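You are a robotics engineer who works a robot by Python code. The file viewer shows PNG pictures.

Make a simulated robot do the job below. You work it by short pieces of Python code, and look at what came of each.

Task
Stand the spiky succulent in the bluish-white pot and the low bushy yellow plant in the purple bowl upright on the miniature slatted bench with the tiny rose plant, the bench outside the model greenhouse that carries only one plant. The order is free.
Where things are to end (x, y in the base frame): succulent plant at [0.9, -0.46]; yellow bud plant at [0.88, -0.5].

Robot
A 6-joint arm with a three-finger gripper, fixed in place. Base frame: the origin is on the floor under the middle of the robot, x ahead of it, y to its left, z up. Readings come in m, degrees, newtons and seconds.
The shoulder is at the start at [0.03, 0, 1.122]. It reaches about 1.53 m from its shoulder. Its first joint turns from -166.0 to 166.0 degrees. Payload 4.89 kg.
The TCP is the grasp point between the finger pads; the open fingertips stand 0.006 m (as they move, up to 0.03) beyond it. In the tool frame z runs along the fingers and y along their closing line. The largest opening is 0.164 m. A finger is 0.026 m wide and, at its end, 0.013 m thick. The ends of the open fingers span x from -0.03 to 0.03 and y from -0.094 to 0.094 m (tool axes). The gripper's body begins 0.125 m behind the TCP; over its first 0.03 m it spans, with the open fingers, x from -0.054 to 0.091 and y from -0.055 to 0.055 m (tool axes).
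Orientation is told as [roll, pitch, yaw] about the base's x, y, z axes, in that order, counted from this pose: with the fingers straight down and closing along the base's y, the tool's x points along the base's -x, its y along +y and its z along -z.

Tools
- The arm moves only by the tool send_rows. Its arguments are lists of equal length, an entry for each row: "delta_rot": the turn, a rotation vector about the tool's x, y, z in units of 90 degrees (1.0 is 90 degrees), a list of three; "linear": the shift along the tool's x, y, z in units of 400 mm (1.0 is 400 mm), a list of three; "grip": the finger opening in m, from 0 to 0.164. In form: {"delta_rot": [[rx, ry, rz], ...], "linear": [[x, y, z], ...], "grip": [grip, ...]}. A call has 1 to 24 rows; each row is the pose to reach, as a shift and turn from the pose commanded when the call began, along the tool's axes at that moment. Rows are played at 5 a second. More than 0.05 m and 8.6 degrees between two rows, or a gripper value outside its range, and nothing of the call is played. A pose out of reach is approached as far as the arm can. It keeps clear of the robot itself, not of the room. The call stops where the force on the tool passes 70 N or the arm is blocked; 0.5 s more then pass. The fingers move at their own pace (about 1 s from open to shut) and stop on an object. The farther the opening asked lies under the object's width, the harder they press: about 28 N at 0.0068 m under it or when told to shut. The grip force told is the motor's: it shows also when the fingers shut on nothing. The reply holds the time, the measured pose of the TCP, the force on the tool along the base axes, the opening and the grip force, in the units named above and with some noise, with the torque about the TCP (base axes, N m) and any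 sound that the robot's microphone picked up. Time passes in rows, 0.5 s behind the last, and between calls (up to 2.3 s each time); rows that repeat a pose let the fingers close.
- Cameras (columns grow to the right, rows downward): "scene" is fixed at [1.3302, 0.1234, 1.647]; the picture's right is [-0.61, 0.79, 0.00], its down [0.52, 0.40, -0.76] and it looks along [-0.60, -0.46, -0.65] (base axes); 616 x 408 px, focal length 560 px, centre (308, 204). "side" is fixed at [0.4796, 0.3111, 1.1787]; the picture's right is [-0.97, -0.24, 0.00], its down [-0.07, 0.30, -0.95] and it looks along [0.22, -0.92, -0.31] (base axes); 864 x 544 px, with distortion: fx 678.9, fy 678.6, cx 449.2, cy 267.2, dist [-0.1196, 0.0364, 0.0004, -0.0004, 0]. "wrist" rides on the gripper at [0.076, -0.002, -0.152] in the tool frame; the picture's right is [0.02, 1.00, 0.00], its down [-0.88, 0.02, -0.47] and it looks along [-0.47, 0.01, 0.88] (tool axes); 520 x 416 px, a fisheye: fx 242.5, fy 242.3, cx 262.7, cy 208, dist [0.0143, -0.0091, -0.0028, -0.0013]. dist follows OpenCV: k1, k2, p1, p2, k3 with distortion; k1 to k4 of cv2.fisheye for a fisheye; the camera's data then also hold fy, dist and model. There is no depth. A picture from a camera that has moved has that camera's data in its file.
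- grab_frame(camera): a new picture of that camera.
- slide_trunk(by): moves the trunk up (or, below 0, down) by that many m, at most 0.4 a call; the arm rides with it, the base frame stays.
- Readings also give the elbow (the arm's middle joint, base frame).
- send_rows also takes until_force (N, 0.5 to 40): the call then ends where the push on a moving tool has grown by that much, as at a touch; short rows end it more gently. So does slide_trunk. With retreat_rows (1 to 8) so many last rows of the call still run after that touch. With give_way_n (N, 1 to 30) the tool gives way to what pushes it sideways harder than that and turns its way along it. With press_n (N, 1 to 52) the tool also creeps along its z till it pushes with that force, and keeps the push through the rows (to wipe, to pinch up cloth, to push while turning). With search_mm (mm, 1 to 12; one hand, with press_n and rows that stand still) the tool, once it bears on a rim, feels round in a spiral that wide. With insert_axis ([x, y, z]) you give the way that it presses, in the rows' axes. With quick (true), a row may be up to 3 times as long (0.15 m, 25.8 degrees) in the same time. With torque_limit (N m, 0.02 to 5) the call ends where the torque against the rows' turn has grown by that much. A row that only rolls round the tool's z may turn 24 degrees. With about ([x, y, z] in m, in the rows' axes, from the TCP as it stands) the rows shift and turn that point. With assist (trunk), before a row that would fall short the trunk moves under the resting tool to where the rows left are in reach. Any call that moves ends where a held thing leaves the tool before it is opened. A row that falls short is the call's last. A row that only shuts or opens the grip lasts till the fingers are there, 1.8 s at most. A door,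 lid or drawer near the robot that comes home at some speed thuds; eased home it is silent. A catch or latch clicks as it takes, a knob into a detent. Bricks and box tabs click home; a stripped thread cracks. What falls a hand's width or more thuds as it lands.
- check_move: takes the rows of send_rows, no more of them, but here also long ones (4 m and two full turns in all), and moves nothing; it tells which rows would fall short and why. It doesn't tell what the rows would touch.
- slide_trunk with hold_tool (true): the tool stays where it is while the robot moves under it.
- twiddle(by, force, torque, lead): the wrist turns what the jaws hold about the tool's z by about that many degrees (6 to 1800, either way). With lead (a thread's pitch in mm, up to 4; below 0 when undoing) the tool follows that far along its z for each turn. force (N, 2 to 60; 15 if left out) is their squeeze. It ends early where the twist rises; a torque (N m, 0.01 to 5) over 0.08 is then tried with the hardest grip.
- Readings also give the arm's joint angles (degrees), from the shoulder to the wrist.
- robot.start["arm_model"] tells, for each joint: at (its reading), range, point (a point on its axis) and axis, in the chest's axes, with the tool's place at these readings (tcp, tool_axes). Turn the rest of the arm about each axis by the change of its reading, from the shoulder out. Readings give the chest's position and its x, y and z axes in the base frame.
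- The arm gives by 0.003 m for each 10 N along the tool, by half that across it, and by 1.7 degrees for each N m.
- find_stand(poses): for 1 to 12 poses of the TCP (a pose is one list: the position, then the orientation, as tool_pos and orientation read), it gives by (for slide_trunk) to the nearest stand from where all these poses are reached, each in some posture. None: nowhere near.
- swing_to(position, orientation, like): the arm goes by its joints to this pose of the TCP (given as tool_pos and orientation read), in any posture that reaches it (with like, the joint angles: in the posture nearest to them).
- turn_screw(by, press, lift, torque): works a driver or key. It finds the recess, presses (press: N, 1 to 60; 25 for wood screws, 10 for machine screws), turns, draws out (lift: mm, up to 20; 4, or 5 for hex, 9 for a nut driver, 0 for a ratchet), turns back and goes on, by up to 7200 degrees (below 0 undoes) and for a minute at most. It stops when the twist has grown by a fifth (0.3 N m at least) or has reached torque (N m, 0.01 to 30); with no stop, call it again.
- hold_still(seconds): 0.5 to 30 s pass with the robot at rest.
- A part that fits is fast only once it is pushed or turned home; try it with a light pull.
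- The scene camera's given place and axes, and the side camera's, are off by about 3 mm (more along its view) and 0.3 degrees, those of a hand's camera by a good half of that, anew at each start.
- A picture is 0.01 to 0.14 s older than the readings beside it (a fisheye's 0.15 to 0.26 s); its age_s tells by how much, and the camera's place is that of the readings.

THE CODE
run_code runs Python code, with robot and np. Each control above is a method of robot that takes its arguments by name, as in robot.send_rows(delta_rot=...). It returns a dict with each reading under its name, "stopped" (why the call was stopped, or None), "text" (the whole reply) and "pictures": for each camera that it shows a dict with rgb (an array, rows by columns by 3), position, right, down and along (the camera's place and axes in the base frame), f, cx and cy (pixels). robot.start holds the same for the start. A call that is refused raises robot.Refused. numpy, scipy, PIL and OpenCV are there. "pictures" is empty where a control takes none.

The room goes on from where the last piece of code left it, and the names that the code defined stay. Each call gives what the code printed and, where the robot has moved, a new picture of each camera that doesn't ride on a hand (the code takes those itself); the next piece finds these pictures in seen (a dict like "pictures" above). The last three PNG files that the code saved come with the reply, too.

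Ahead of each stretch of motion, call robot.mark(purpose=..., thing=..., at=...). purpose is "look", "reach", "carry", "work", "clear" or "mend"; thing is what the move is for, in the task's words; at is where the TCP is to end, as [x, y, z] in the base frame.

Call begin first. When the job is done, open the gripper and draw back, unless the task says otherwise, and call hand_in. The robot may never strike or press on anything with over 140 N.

Request:
begin()

```text
The code runs in /workdir/runs/start0.
time: 0.0
tool_pos: [0.388, -0.4178, 1.0605]
orientation: [-0.1, 0.0, 0.0]
wrist_force: [0.2, -0.4, 0.2]
torque: [-0.01, -0.02, -0.02]
width: 0.1633
finger_force: 0.1
joint angles: [49.5, 3.4, 0.0, 130.7, 0.0, 90.0, -49.5]
elbow: [0.0532, -0.0245, 1.7158]
trunk travel left (down, up): [-0.169, 0.221]
chest position: [0.0004, -0.0009, 1.1215]
chest axes: [[1.0, 0.0002, 0.0], [-0.0002, 1.0, 0.0], [0.0, 0.0, 1.0]]
at 0 s; pictures: scene, side
```

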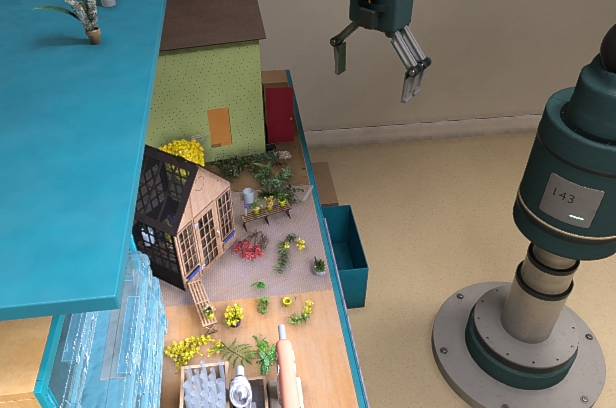

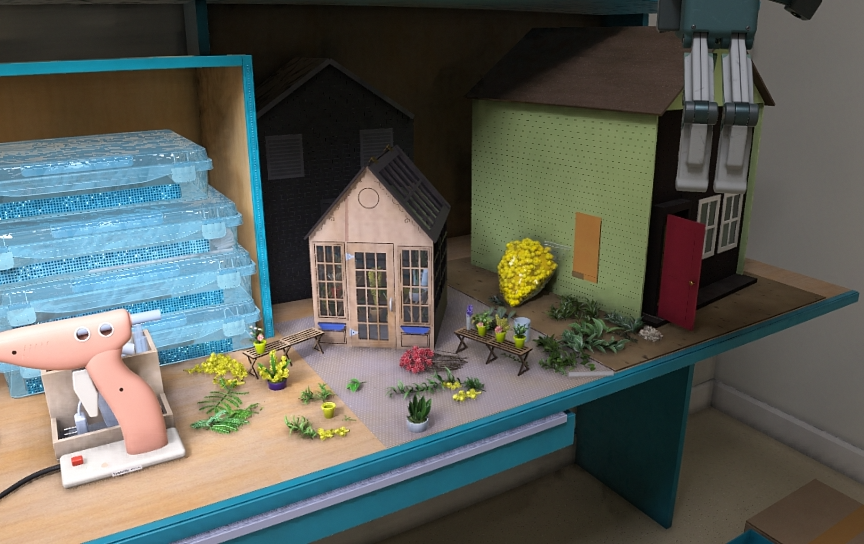

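```python
import numpy as np, cv2
from PIL import Image
print({k:v for k,v in robot.start.items() if k not in('pictures',)})
P=robot.start['pictures']
for c in P: print(c,{k:v for k,v in P[c].items() if k!='rgb'})
def crop(im,box,s,name):
    x0,y0,x1,y1=box
    a=cv2.resize(np.ascontiguousarray(im[y0:y1,x0:x1]),None,fx=s,fy=s,interpolation=cv2.INTER_CUBIC)
    Image.fromarray(a).save(name)
crop(P['side']['rgb'],(180,290,500,460),4,'a.png')
crop(P['scene']['rgb'],(150,220,350,380),6,'b.png')
w=robot.grab_frame(camera='wrist')
print(w.keys()); print(w['text'])
W=w['pictures']['wrist']
print({k:v for k,v in W.items() if k!='rgb'})
crop(W['rgb'],(0,0,520,416),2,'c.png')
```

```text
{'stopped': None, 'text': 'time: 0.0\ntool_pos: [0.388, -0.4178, 1.0605]\norientation: [-0.1, 0.0, 0.0]\nwrist_force: [0.2, -0.4, 0.2]\ntorque: [-0.01, -0.02, -0.02]\nwidth: 0.1633\nfinger_force: 0.1\njoint angles: [49.5, 3.4, 0.0, 130.7, 0.0, 90.0, -49.5]\nelbow: [0.0532, -0.0245, 1.7158]\ntrunk travel left (down, up): [-0.169, 0.221]\nchest position: [0.0004, -0.0009, 1.1215]\nchest axes: [[1.0, 0.0002, 0.0], [-0.0002, 1.0, 0.0], [0.0, 0.0, 1.0]]', 'time': 0.0, 'tool_pos': [0.388, -0.4178, 1.0605], 'orientation': [-0.1, 0.0, 0.0], 'wrist_force': [0.2, -0.4, 0.2], 'torque': [-0.01, -0.02, -0.02], 'width': 0.1633, 'finger_force': 0.1, 'joint angles': [49.5, 3.4, 0.0, 130.7, 0.0, 90.0, -49.5], 'elbow': [0.0532, -0.0245, 1.7158], 'trunk travel left (down, up)': [-0.169, 0.221], 'chest position': [0.0004, -0.0009, 1.1215], 'chest axes': [[1.0, 0.0002, 0.0], [-0.0002, 1.0, 0.0], [0.0, 0.0, 1.0]], 'arm_model': {'at': [49.48, 3.36, 0.0, 130.65, 0.0, 90.0, -49.49], 'range': [[-164.0, 164.0], [-52.0, 84.0], [0.0, 0.0], [28.0, 167.0], [-164.0, 164.0], [-115.0, 115.0], [-172.0, 172.0]], 'point': [[0.03, 0.0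, -0.178], [0.03, 0.0, 0.0], [0.0368, -0.0079, 0.1775], [0.0526, -0.0265, 0.5918], [0.3223, -0.342, 0.2353], [0.3873, -0.4181, 0.2353], [0.3873, -0.4181, 0.1703]], 'axis': [[0.0, 0.0, -1.0], [0.0, 0.0, 0.0], [0.0, 0.0, 0.0], [0.0, 0.0, 0.0], [0.6497, -0.7602, 0.0], [0.7602, 0.6497, 0.0], [0.0, 0.0, -1.0]], 'slides': [False, False, False, False, False, False, False], 'tcp': [0.3873, -0.4181, -0.0617], 'tool_axes': [[-1.0, -0.0002, 0.0], [-0.0002, 1.0, 0.0], [0.0, 0.0, -1.0]]}}
scene {'position': array([1.3302, 0.1234, 1.647 ]), 'right': array([-0.6085,  0.7935,  0.    ]), 'down': array([ 0.5172,  0.3966, -0.7584]), 'along': array([-0.6018, -0.4615, -0.6518]), 'f': 560.5, 'cx': 308.0, 'cy': 204.0, 'age_s': 0.093}
wrist {'position': array([ 0.3111, -0.4204,  1.2118]), 'right': array([-2.250e-02,  9.998e-01,  8.000e-04]), 'down': array([0.8807, 0.0194, 0.4734]), 'along': array([ 0.4732,  0.0113, -0.8809]), 'f': 242.5, 'cx': 262.7, 'cy': 208.0, 'fy': 242.3, 'dist': array([ 0.0143, -0.0091, -0.0028, -0.0013]), 'model': 'fisheye', 'age_s': 0.216}
side {'position': array([0.4796, 0.3111, 1.1787]), 'right': array([-0.9717, -0.2363,  0.    ]), 'down': array([-0.0733,  0.3013, -0.9507]), 'along': array([ 0.2246, -0.9238, -0.3101]), 'f': 678.9, 'cx': 449.2, 'cy': 267.2, 'fy': 678.6, 'dist': array([-0.1196,  0.0364,  0.0004, -0.0004,  0.    ]), 'model': 'radial', 'age_s': 0.102}
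dict_keys(['stopped', 'text', 'taken', 'pictures'])
taken
{'position': array([ 0.3111, -0.4204,  1.2118]), 'right': array([-2.250e-02,  9.998e-01,  8.000e-04]), 'down': array([0.8807, 0.0194, 0.4734]), 'along': array([ 0.4732,  0.0113, -0.8809]), 'f': 242.5, 'cx': 262.7, 'cy': 208.0, 'fy': 242.3, 'dist': array([ 0.0143, -0.0091, -0.0028, -0.0013]), 'model': 'fisheye', 'age_s': 0.216}
at 0 s; pictures: a.png, b.png, c.png
```

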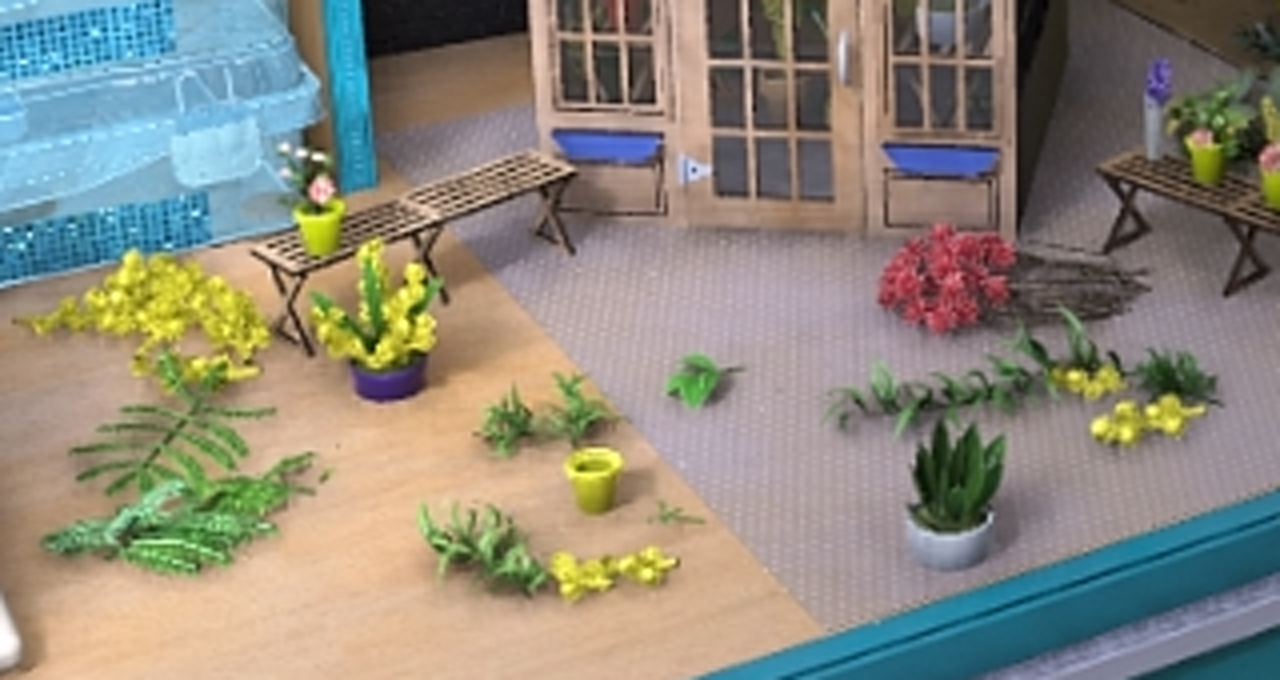

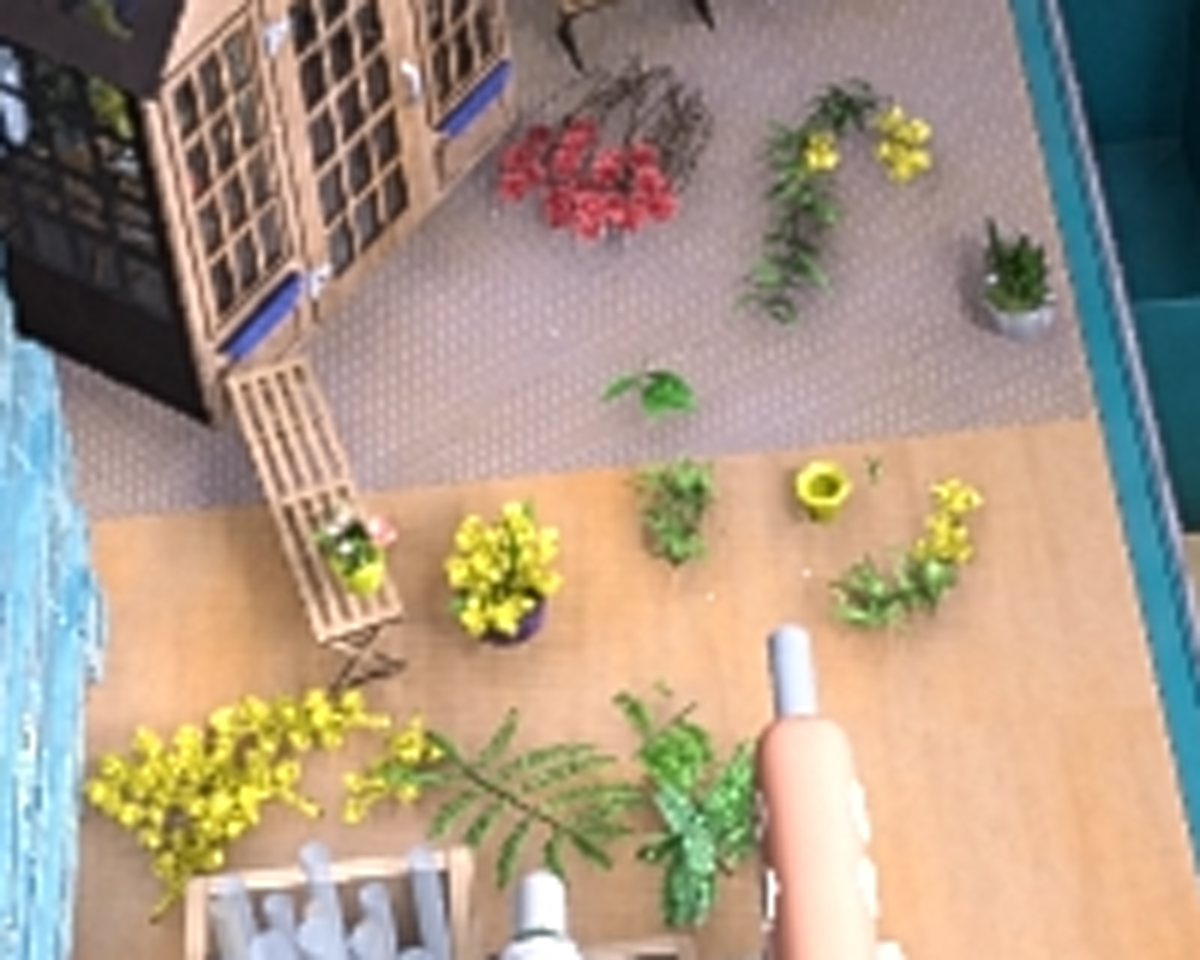

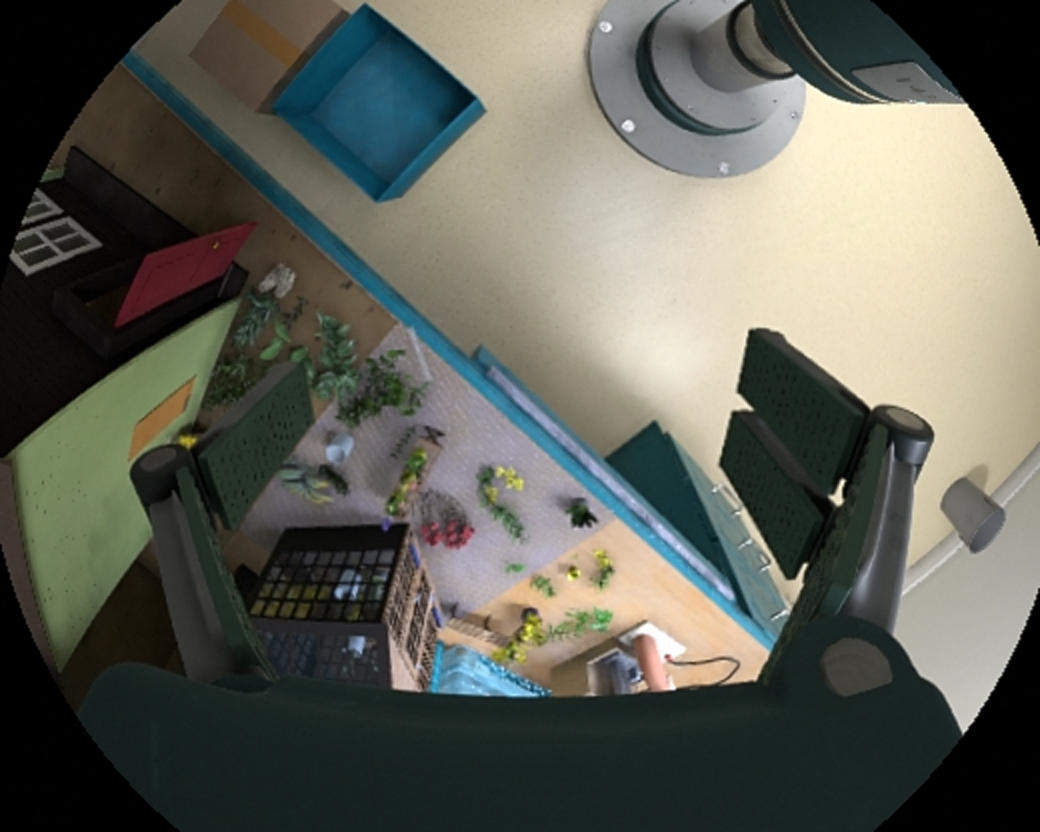

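```python
def avg(cam,n=8):
    fr=[robot.grab_frame(camera=cam)['pictures'][cam] for _ in range(n)]
    c=dict(fr[-1]); c['rgb']=np.mean([f['rgb'].astype(float) for f in fr],0).round().astype(np.uint8); return c
def KD(c):
    return np.array([[c['f'],0,c['cx']],[0,c.get('fy',c['f']),c['cy']],[0,0,1.]]), np.array(c.get('dist',np.zeros(5)),float)
def Rc(c):
    R=np.array([c['right'],c['down'],c['along']],float); u,s,v=np.linalg.svd(R); return u@v
def ray(c,uv):
    K,D=KD(c); p=np.array([[uv]],float)
    n=(cv2.fisheye.undistortPoints(p,K,D) if c.get('model')=='fisheye' else cv2.undistortPoints(p,K,D))[0,0]
    d=Rc(c).T@np.array([n[0],n[1],1]); return np.array(c['position'],float),d/np.linalg.norm(d)
def proj(c,X):
    X=np.atleast_2d(np.array(X,float)); K,D=KD(c); Y=(X-c['position'])@Rc(c).T
    if c.get('model')=='fisheye': return cv2.fisheye.projectPoints(Y[:,None,:],np.zeros(3),np.zeros(3),K,D)[0][:,0]
    return cv2.projectPoints(Y,np.zeros(3),np.zeros(3),K,D)[0][:,0]
def tri(*obs):
    A=np.zeros((3,3));b=np.zeros(3)
    for c,uv in obs:
        o,d=ray(c,uv);M=np.eye(3)-np.outer(d,d);A+=M;b+=M@o
    X=np.linalg.solve(A,b)
    return X.round(4),[(proj(c,X)[0]-uv).round(1) for c,uv in obs]
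def onz(c,uv,z):
    o,d=ray(c,uv);return (o+d*(z-o[2])/d[2]).round(4)
def gcrop(c,box,s,name,step=10,pts=None):
    x0,y0,x1,y1=box
    a=cv2.resize(np.ascontiguousarray(c['rgb'][y0:y1,x0:x1]),None,fx=s,fy=s,interpolation=cv2.INTER_CUBIC)
    for x in range(-(-x0//step)*step,x1,step):
        X=int((x-x0+.5)*s);cv2.line(a,(X,0),(X,10),(255,255,255),1);cv2.putText(a,str(x),(X-12,24),0,.4,(255,0,0),1)
    for y in range(-(-y0//step)*step,y1,step):
        Y=int((y-y0+.5)*s);cv2.line(a,(0,Y),(10,Y),(255,255,255),1);cv2.putText(a,str(y),(12,Y+4),0,.4,(255,0,0),1)
    if pts is not None:
        for u,v in proj(c,pts):
            cv2.circle(a,(int((u-x0+.5)*s),int((v-y0+.5)*s)),2,(255,0,0),-1)
    if name: Image.fromarray(a).save(name)
    return a
S0=avg('scene');D0=avg('side');W0=avg('wrist')
def a2(u,v):return np.array([180+(u+.5)/4-.5,290+(v+.5)/4-.5])
def b2(u,v):return np.array([150+(u+.5)/6-.5,220+(v+.5)/6-.5])
for n,a,b in [('bench near-L',(251,250),(320,640)),('bench near-R',(298,273),(402,610)),('far L',(533,150),(228,376)),('far R',(577,170),(302,357)),
 ('leg nr',(311,353),(405,665)),('yel pot rim',(594,459),(823,484)),('succ rim',(950,520),(1020,298)),('paper corner',(822,636),(1090,418)),('rosepot',(321,240),(364,578))]:
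    print(n,tri((D0,a2(*a)),(S0,b2(*b))))
gcrop(D0,(230,310,340,400),10,'a.png')
gcrop(S0,(175,265,265,345),12,'b.png')
gcrop(D0,(385,380,455,445),12,'c.png')
```

```text
bench near-L (array([ 0.9409, -0.4206,  0.7938]), [array([ 1.4, -1.6]), array([0.3, 1.5])])
bench near-R (array([ 0.9169, -0.4089,  0.7935]), [array([ 1.3, -1.5]), array([0.3, 1.4])])
far L (array([ 0.8839, -0.5223,  0.7944]), [array([ 1.3, -1.6]), array([0.2, 1.5])])
far R (array([ 0.8618, -0.5102,  0.7934]), [array([ 1. , -1.3]), array([0.1, 1.2])])
leg nr (array([ 0.917 , -0.412 ,  0.7627]), [array([ 1.4, -1.6]), array([0.3, 1.4])])
yel pot rim (array([ 0.7864, -0.3463,  0.7765]), [array([ 1. , -1.2]), array([0.2, 0.9])])
succ rim (array([ 0.6765, -0.3468,  0.7716]), [array([ 1. , -1.3]), array([0.1, 0.9])])
paper corner (array([ 0.6989, -0.2996,  0.7599]), [array([ 1.7, -2.2]), array([0.3, 1.5])])
rosepot (array([ 0.917 , -0.4249,  0.7978]), [array([ 1.1, -1.3]), array([0.2, 1.1])])
at 0 s; pictures: a.png, b.png, c.png
```

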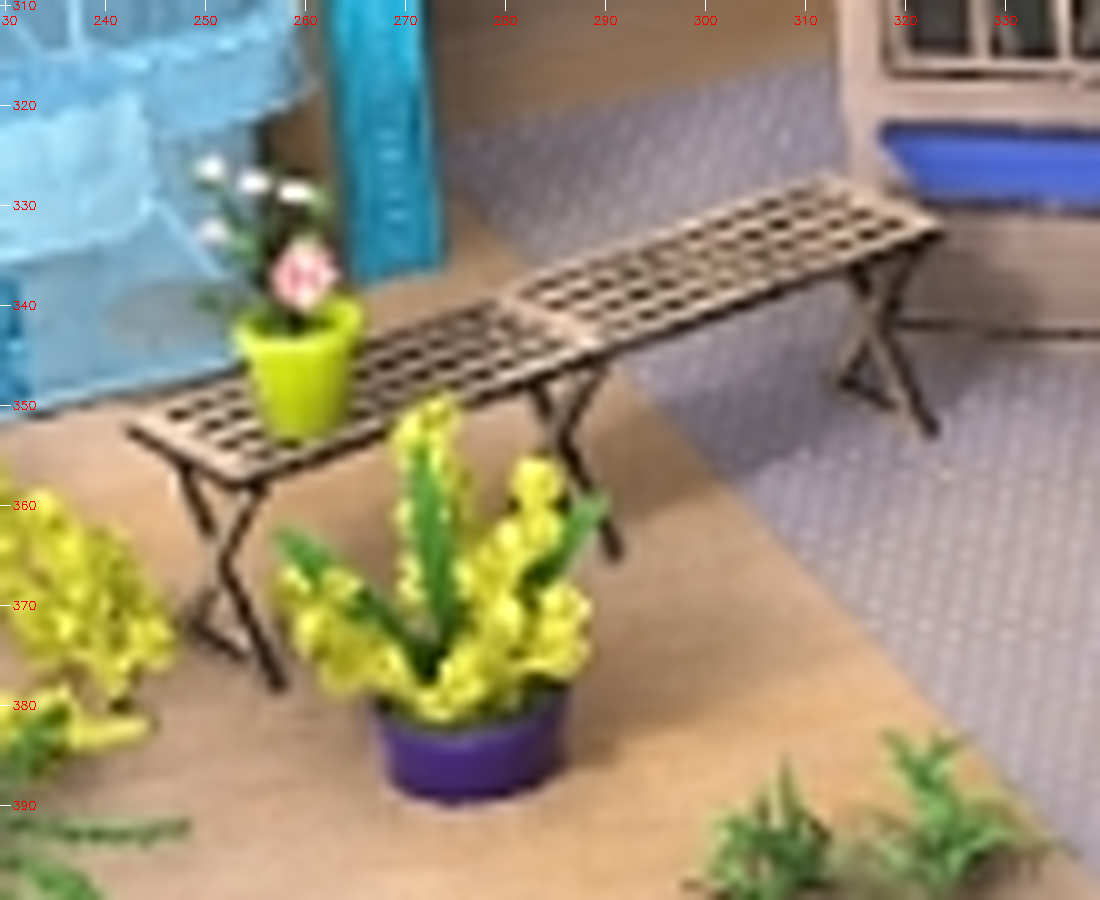

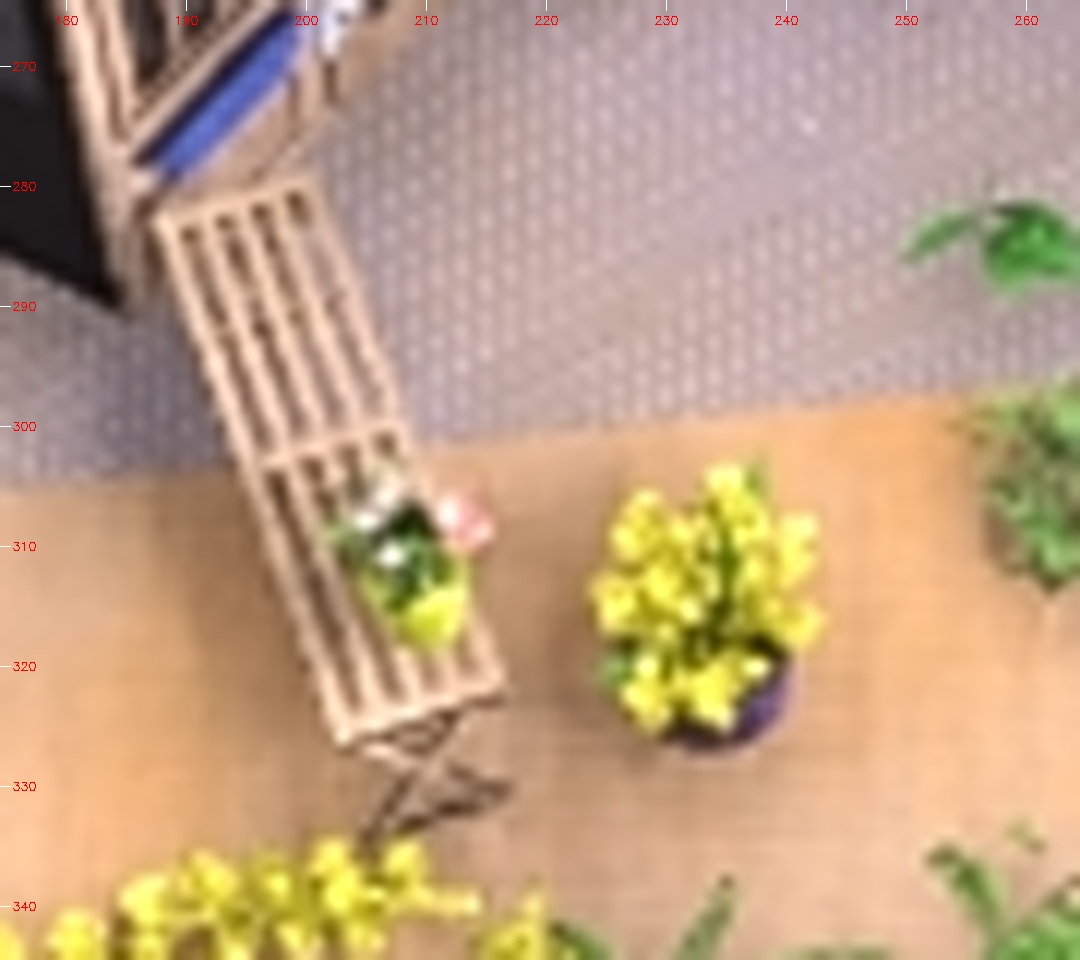

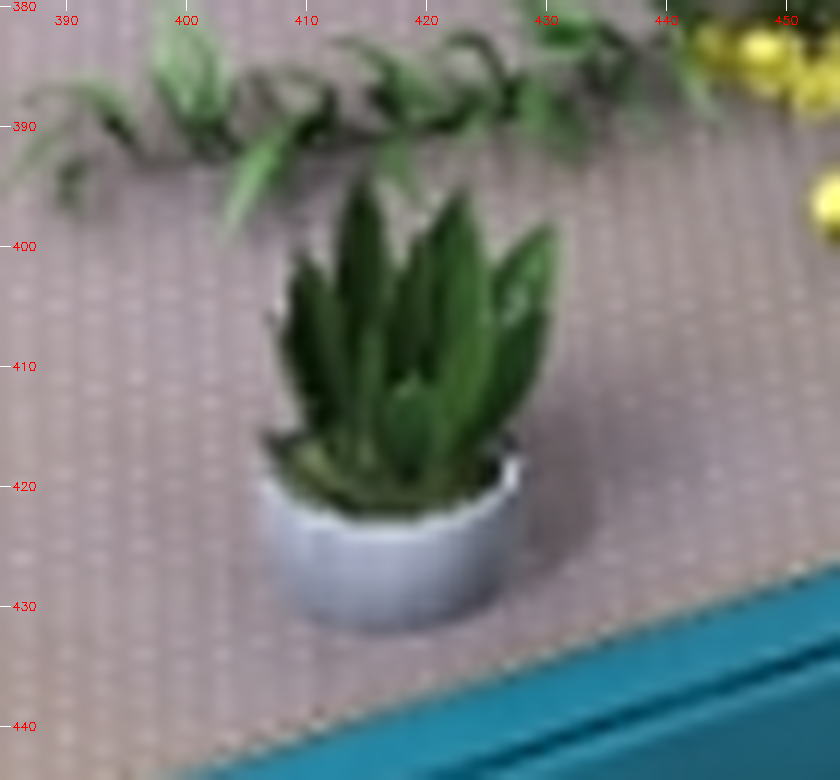

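```python
gcrop(D0,(0,0,480,480),3,'a.png',step=20)
gcrop(S0,(0,0,440,408),3,'b.png',step=20)
gcrop(D0,(600,0,864,240),5,'c.png',step=20)
```

```text
at 0 s; pictures: a.png, b.png, c.png
```

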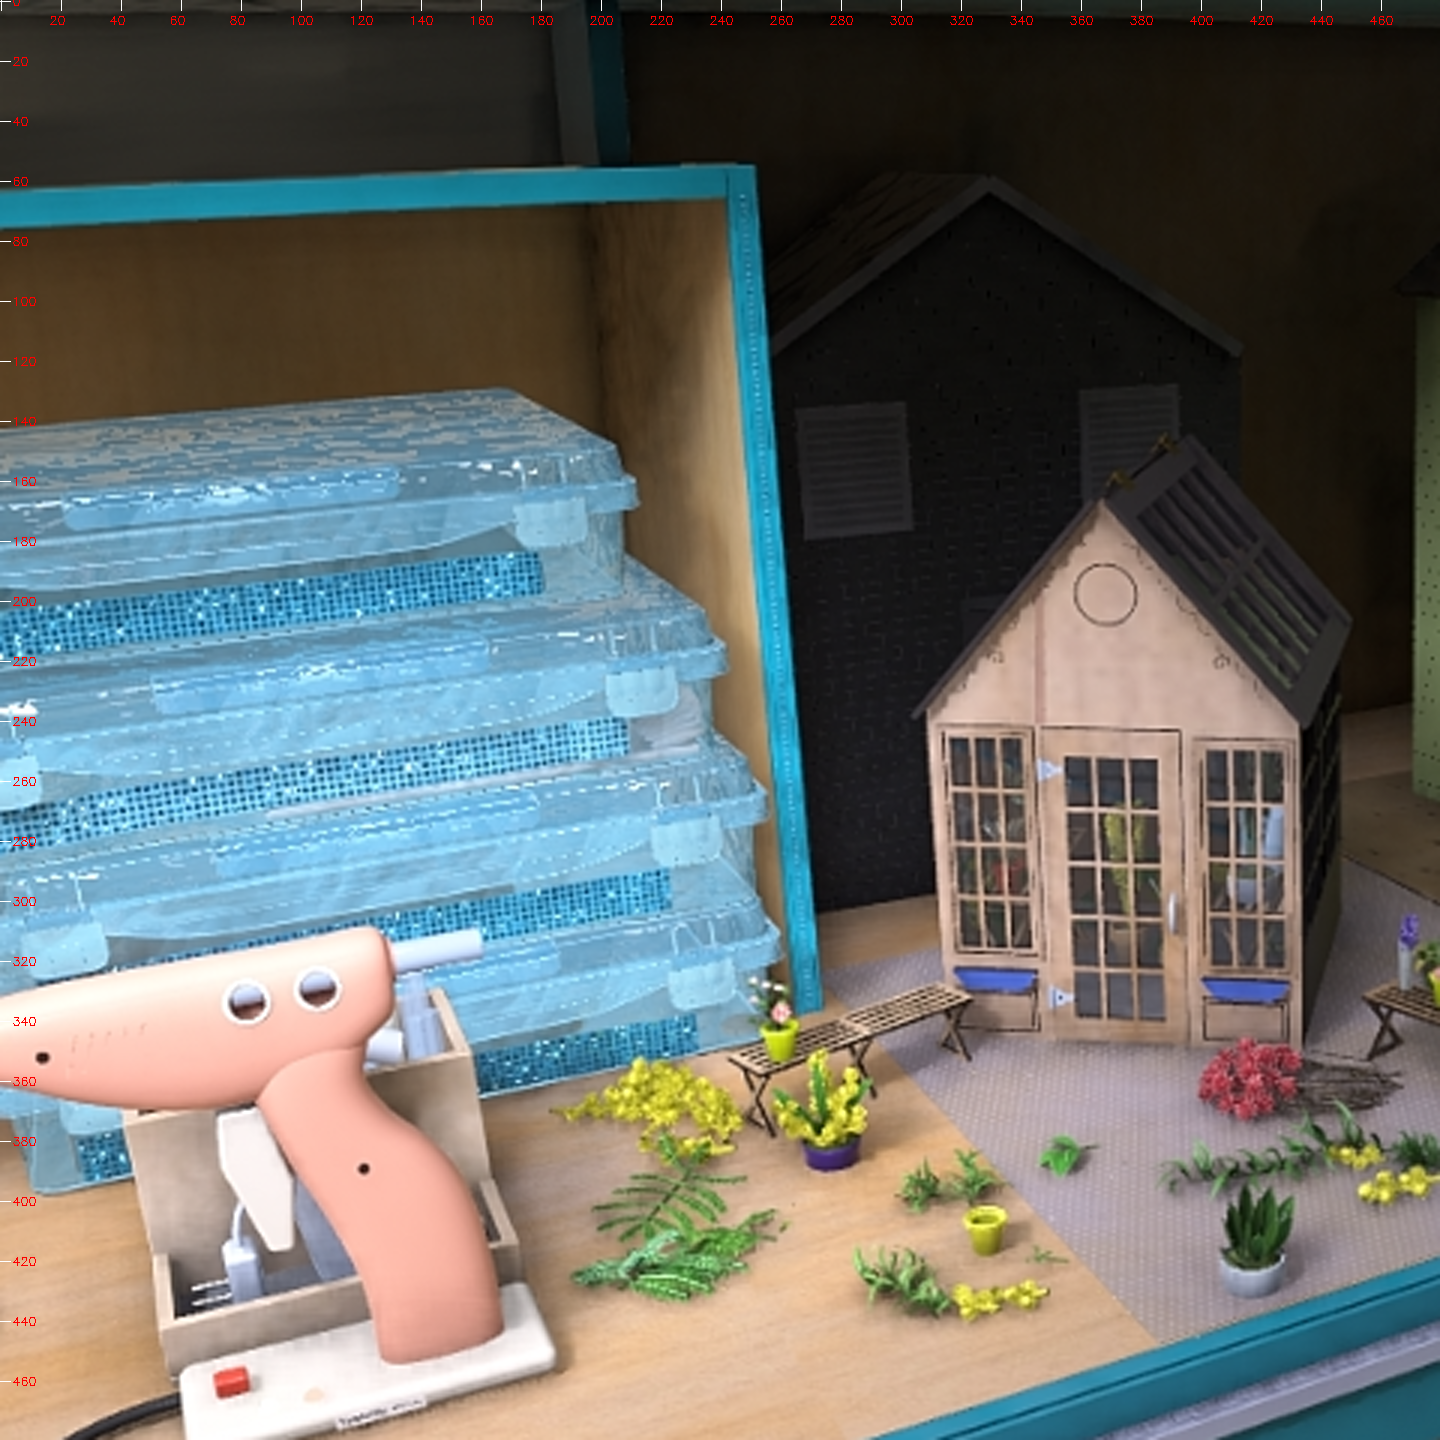

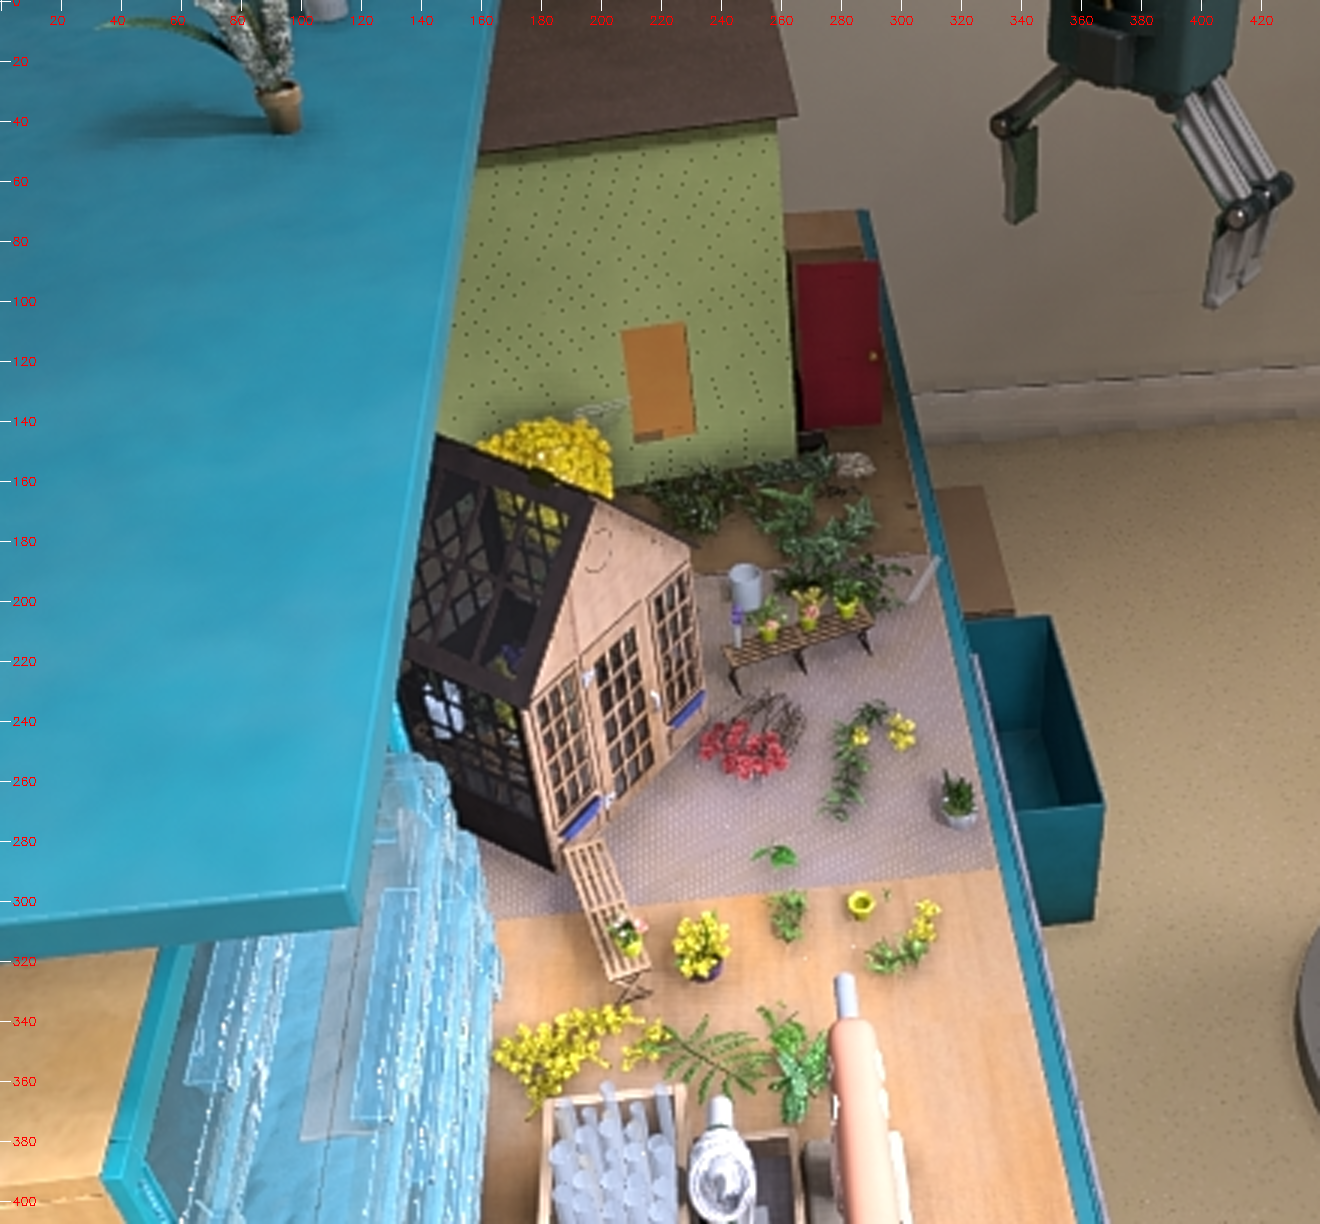

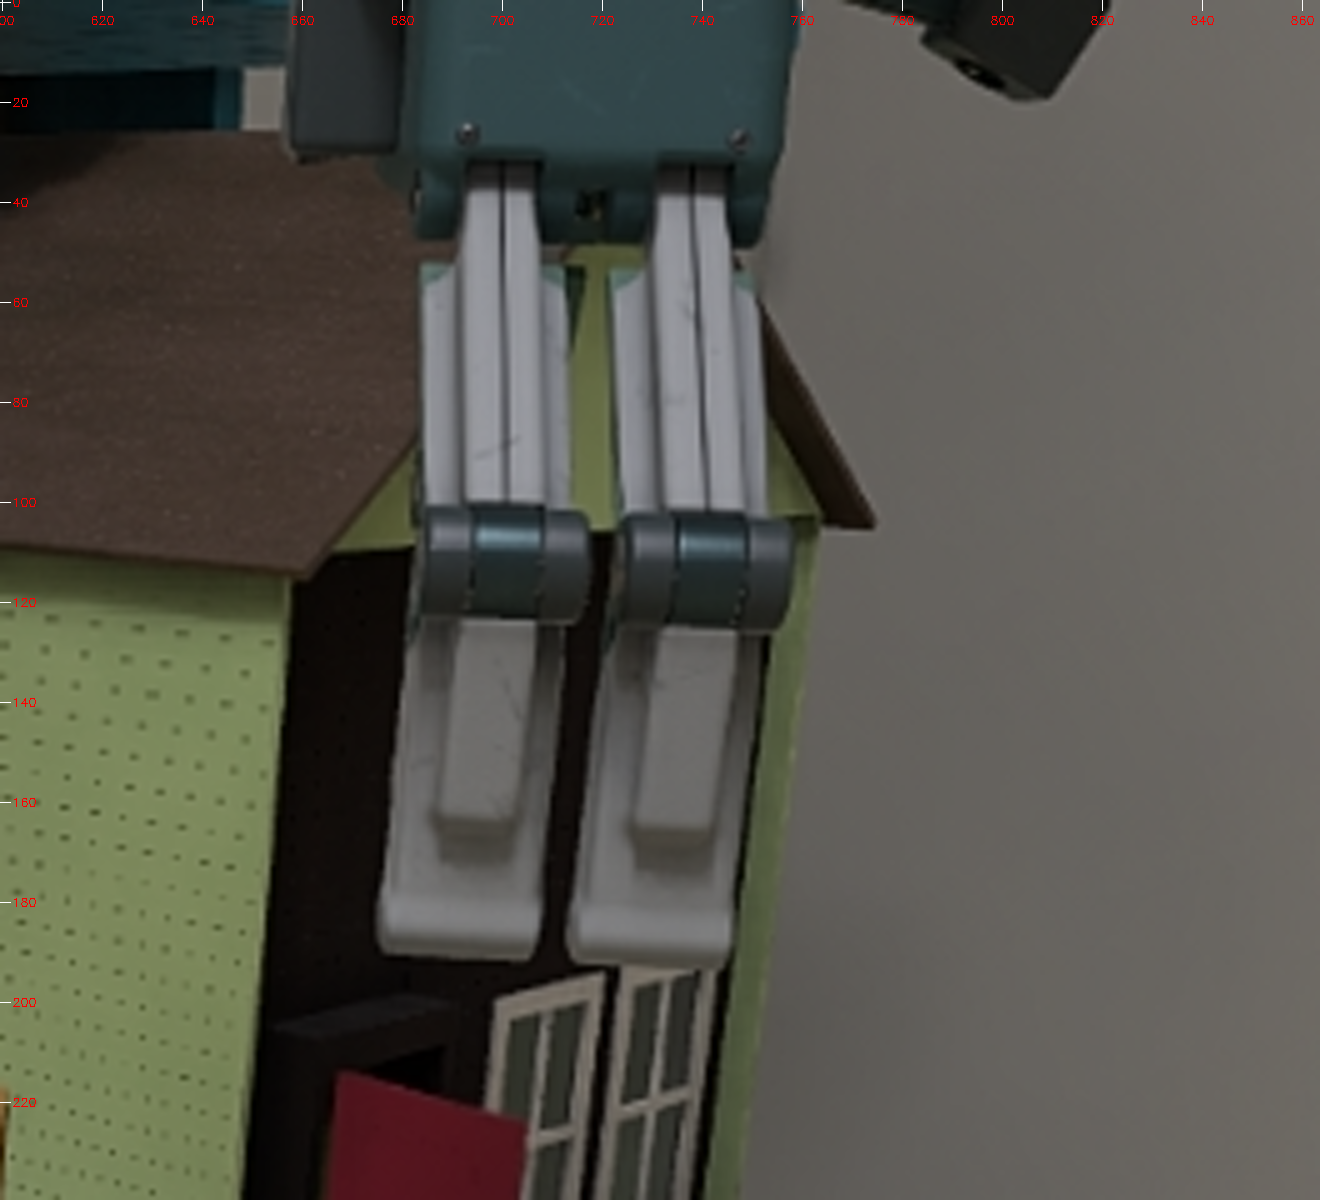

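```python
def t3(u,v):return np.array([(u+.5)/3-.5,(v+.5)/3-.5])
for n,a,b in [('gh apex',(1102,500),(596,501)),('gh eave L',(915,716),(522,708)),('gh eave R',(1305,725),(692,546)),('gh base R',(1302,1046),(706,722)),('blue L l',(953,968),(560,836)),('blue L r',(1037,971),(599,797)),
 ('glue tip',(481,944),(843,980)),('box corner',(440,988),(683,1085)),('house eave',(3*661,3*115),(797,115)),('house base',(3*641,3*322),(797,458))]:
    print(n,tri((D0,t3(*a)),(S0,t3(*b))))
print('desk edge',onz(S0,t3(860,212),.76),onz(S0,t3(1080,1222),.76))
print('post base',onz(D0,t3(822,1008),.76),onz(D0,t3(793,1012),.76))
print('container base',onz(D0,t3(35,1194),.76),onz(D0,t3(745,1048),.76))
g=(255*(D0['rgb'][:140]/255.)**0.45).astype(np.uint8)
Image.fromarray(cv2.resize(g,None,fx=2,fy=2,interpolation=cv2.INTER_CUBIC)).save('a.png')
g=(255*(W0['rgb']/255.)**0.6).astype(np.uint8)
Image.fromarray(cv2.resize(g,None,fx=3,fy=3,interpolation=cv2.INTER_CUBIC)).save('b.png')
for z in [1.15,1.2,1.25,1.3,1.35]:
    print(z,onz(S0,t3(345,884),z),onz(S0,t3(490,0),z),onz(S0,t3(358,922),z),onz(S0,t3(0,920),z))
```

```text
gh apex (array([ 0.7985, -0.5381,  1.0276]), [array([ 0.4, -0.6]), array([-0. ,  0.5])])
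gh eave L (array([ 0.8898, -0.5267,  0.9262]), [array([ 1.1, -1.4]), array([0.1, 1.4])])
gh eave R (array([ 0.7091, -0.5549,  0.9261]), [array([ 1.1, -1.5]), array([-0. ,  1.3])])
gh base R (array([ 0.7134, -0.5566,  0.7623]), [array([ 0.2, -0.3]), array([0. , 0.2])])
blue L l (array([ 0.88  , -0.5292,  0.799 ]), [array([ 1. , -1.3]), array([0.1, 1.2])])
blue L r (array([ 0.8388, -0.5347,  0.799 ]), [array([ 0.8, -1. ]), array([0.1, 0.9])])
glue tip (array([ 0.9228, -0.2431,  0.9189]), [array([ 1.4, -1.5]), array([0.3, 1.3])])
box corner (array([ 0.9951, -0.2985,  0.8672]), [array([-2.,  2.]), array([-0.4, -2. ])])
house eave (array([ 0.4151, -0.7031,  1.0928]), [array([ 0.9, -1.3]), array([-0.2,  1. ])])
house base (array([ 0.4171, -0.7222,  0.7654]), [array([ 0.2, -0.3]), array([-0. ,  0.2])])
desk edge [ 0.0086 -0.9818  0.76  ] [ 0.8797 -0.1109  0.76  ]
post base [ 0.9639 -0.5446  0.76  ] [ 0.976  -0.5363  0.76  ]
container base [ 1.2042 -0.2744  0.76  ] [ 0.9779 -0.4911  0.76  ]
1.15 [ 1.1321 -0.3076  1.15  ] [ 0.492  -0.9511  1.15  ] [ 1.1408 -0.2888  1.15  ] [ 1.2216 -0.3958  1.15  ]
1.2 [ 1.152  -0.2643  1.2   ] [ 0.5763 -0.843   1.2   ] [ 1.1598 -0.2474  1.2   ] [ 1.2326 -0.3436  1.2   ]
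1.25 [ 1.1719 -0.2209  1.25  ] [ 0.6607 -0.7349  1.25  ] [ 1.1789 -0.2059  1.25  ] [ 1.2435 -0.2914  1.25  ]
1.3 [ 1.1919 -0.1776  1.3   ] [ 0.745  -0.6268  1.3   ] [ 1.1979 -0.1644  1.3   ] [ 1.2544 -0.2391  1.3   ]
1.35 [ 1.2118 -0.1342  1.35  ] [ 0.8293 -0.5187  1.35  ] [ 1.217  -0.1229  1.35  ] [ 1.2653 -0.1869  1.35  ]
at 0 s; pictures: a.png, b.png
```

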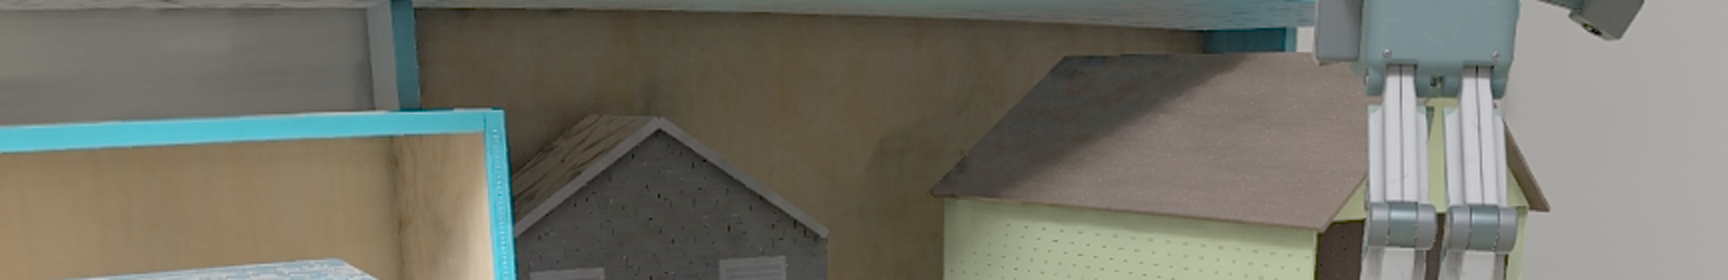

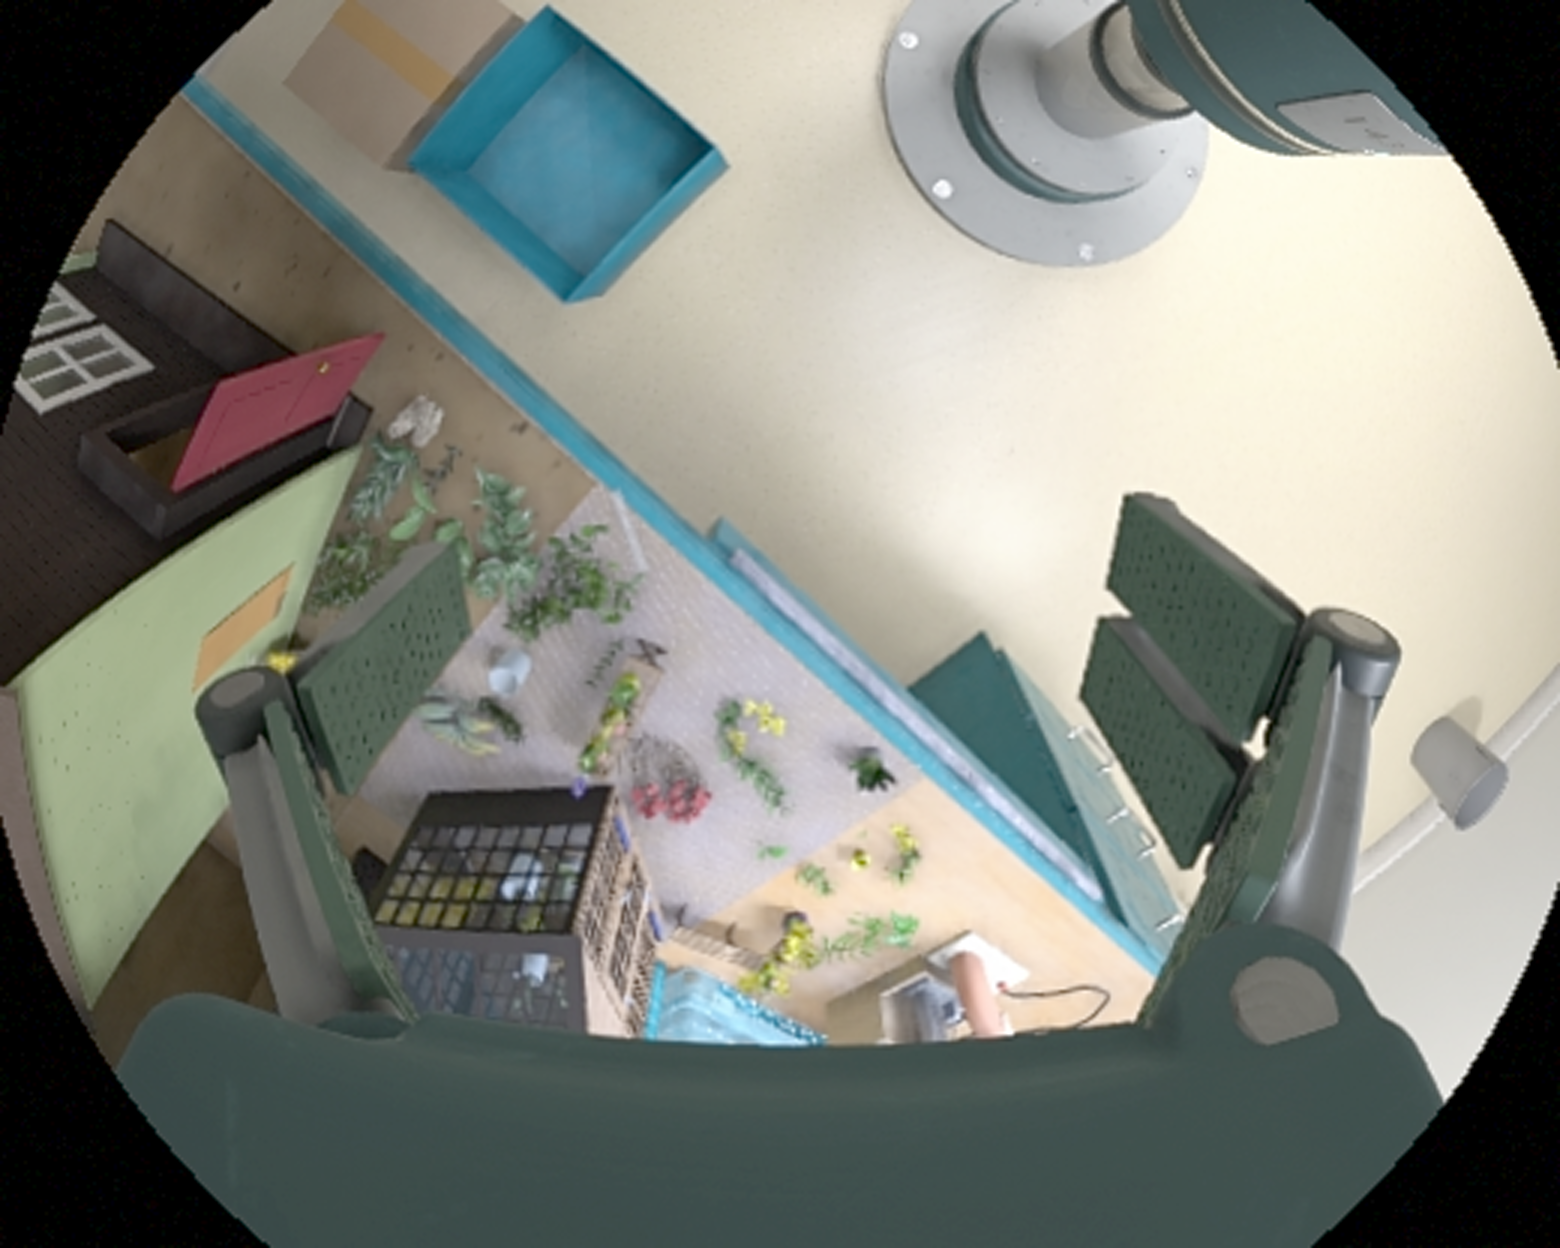

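```python
from scipy.spatial.transform import Rotation as Rot, Slerp
def ds(p): return round((p[0]-p[1])/2**.5,4),round((p[0]+p[1])/2**.5,4),round(p[2],4)
bk=onz(D0,(455,236),.76);print('back',bk,ds(bk))
def ond(c,uv,d):
    o,r=ray(c,uv);n=np.array([1,-1,0])/2**.5;return o+r*(d-o@n)/(r@n)
for uv in [(210,4),(450,11),(600,15)]: print('shelf under',ond(D0,uv,ds(bk)[0]))
print('box top',ond(D0,(251,55),1.067))
print('yellow base',onz(D0,(277,385.7),.7625),onz(S0,(234.6,322.6),.7625),tri((D0,(277,385.7)),(S0,(234.6,322.6))))
print('succ base',onz(D0,(416.8,427.5),.7625))
print('container',tri((D0,t3(778,940)),(S0,t3(478,835))),tri((D0,t3(765,795)),(S0,t3(450,770))))
R0=np.array([[-1,0,0],[0,1,0],[0,0,-1.]])
def Rrpy(o): return Rot.from_euler('xyz',o,degrees=True).as_matrix()@R0
def rpy(R): return Rot.from_matrix(R@R0.T).as_euler('xyz',degrees=True)
def Ryt(yaw,tilt): # tilt: body leans to the tool's +x (camera) side
    return Rrpy([0,-tilt,yaw])
R=Ryt(-80,15);print(R.round(3))
print(robot.find_stand(poses=[[0.88,-0.495,0.83,0,-15,-80],[0.87,-0.39,0.795,0,-15,-30],[0.676,-0.347,0.79,0,0,-60],[0.903,-0.462,0.823,0,0,-119]]))
gcrop(S0,(300,245,340,285),20,'a.png',step=5)
gcrop(W0,(240,235,320,335),10,'b.png')
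```

```text
back [ 0.8249 -1.1659  0.76  ] (np.float64(1.4077), np.float64(-0.2411), np.float64(0.76))
shelf under [ 1.18651084 -0.80427759  1.26122135]
shelf under [ 0.83456892 -1.15621952  1.25654231]
shelf under [ 0.5308455  -1.45994293  1.26216953]
box top [ 0.96432119 -0.54464468  1.17312185]
yellow base [ 0.8809 -0.3943  0.7625] [ 0.8808 -0.4009  0.7625] (array([ 0.882 , -0.3993,  0.7616]), [array([ 1.1, -1.3]), array([0.2, 1.1])])
succ base [ 0.6767 -0.3416  0.7625]
container (array([ 0.9486, -0.5176,  0.8327]), [array([ 11.3, -14.9]), array([ 2.3, 14.1])]) (array([ 0.9543, -0.521 ,  0.9007]), [array([  9.3, -12.3]), array([ 1.5, 12. ])])
[[-0.168  0.985  0.045]
 [ 0.951  0.174 -0.255]
 [-0.259 -0.    -0.966]]
{'stopped': None, 'text': 'by: 0.0', 'by': 0.0, 'pictures': {}}
at 0 s; pictures: scene, side, a.png, b.png
```

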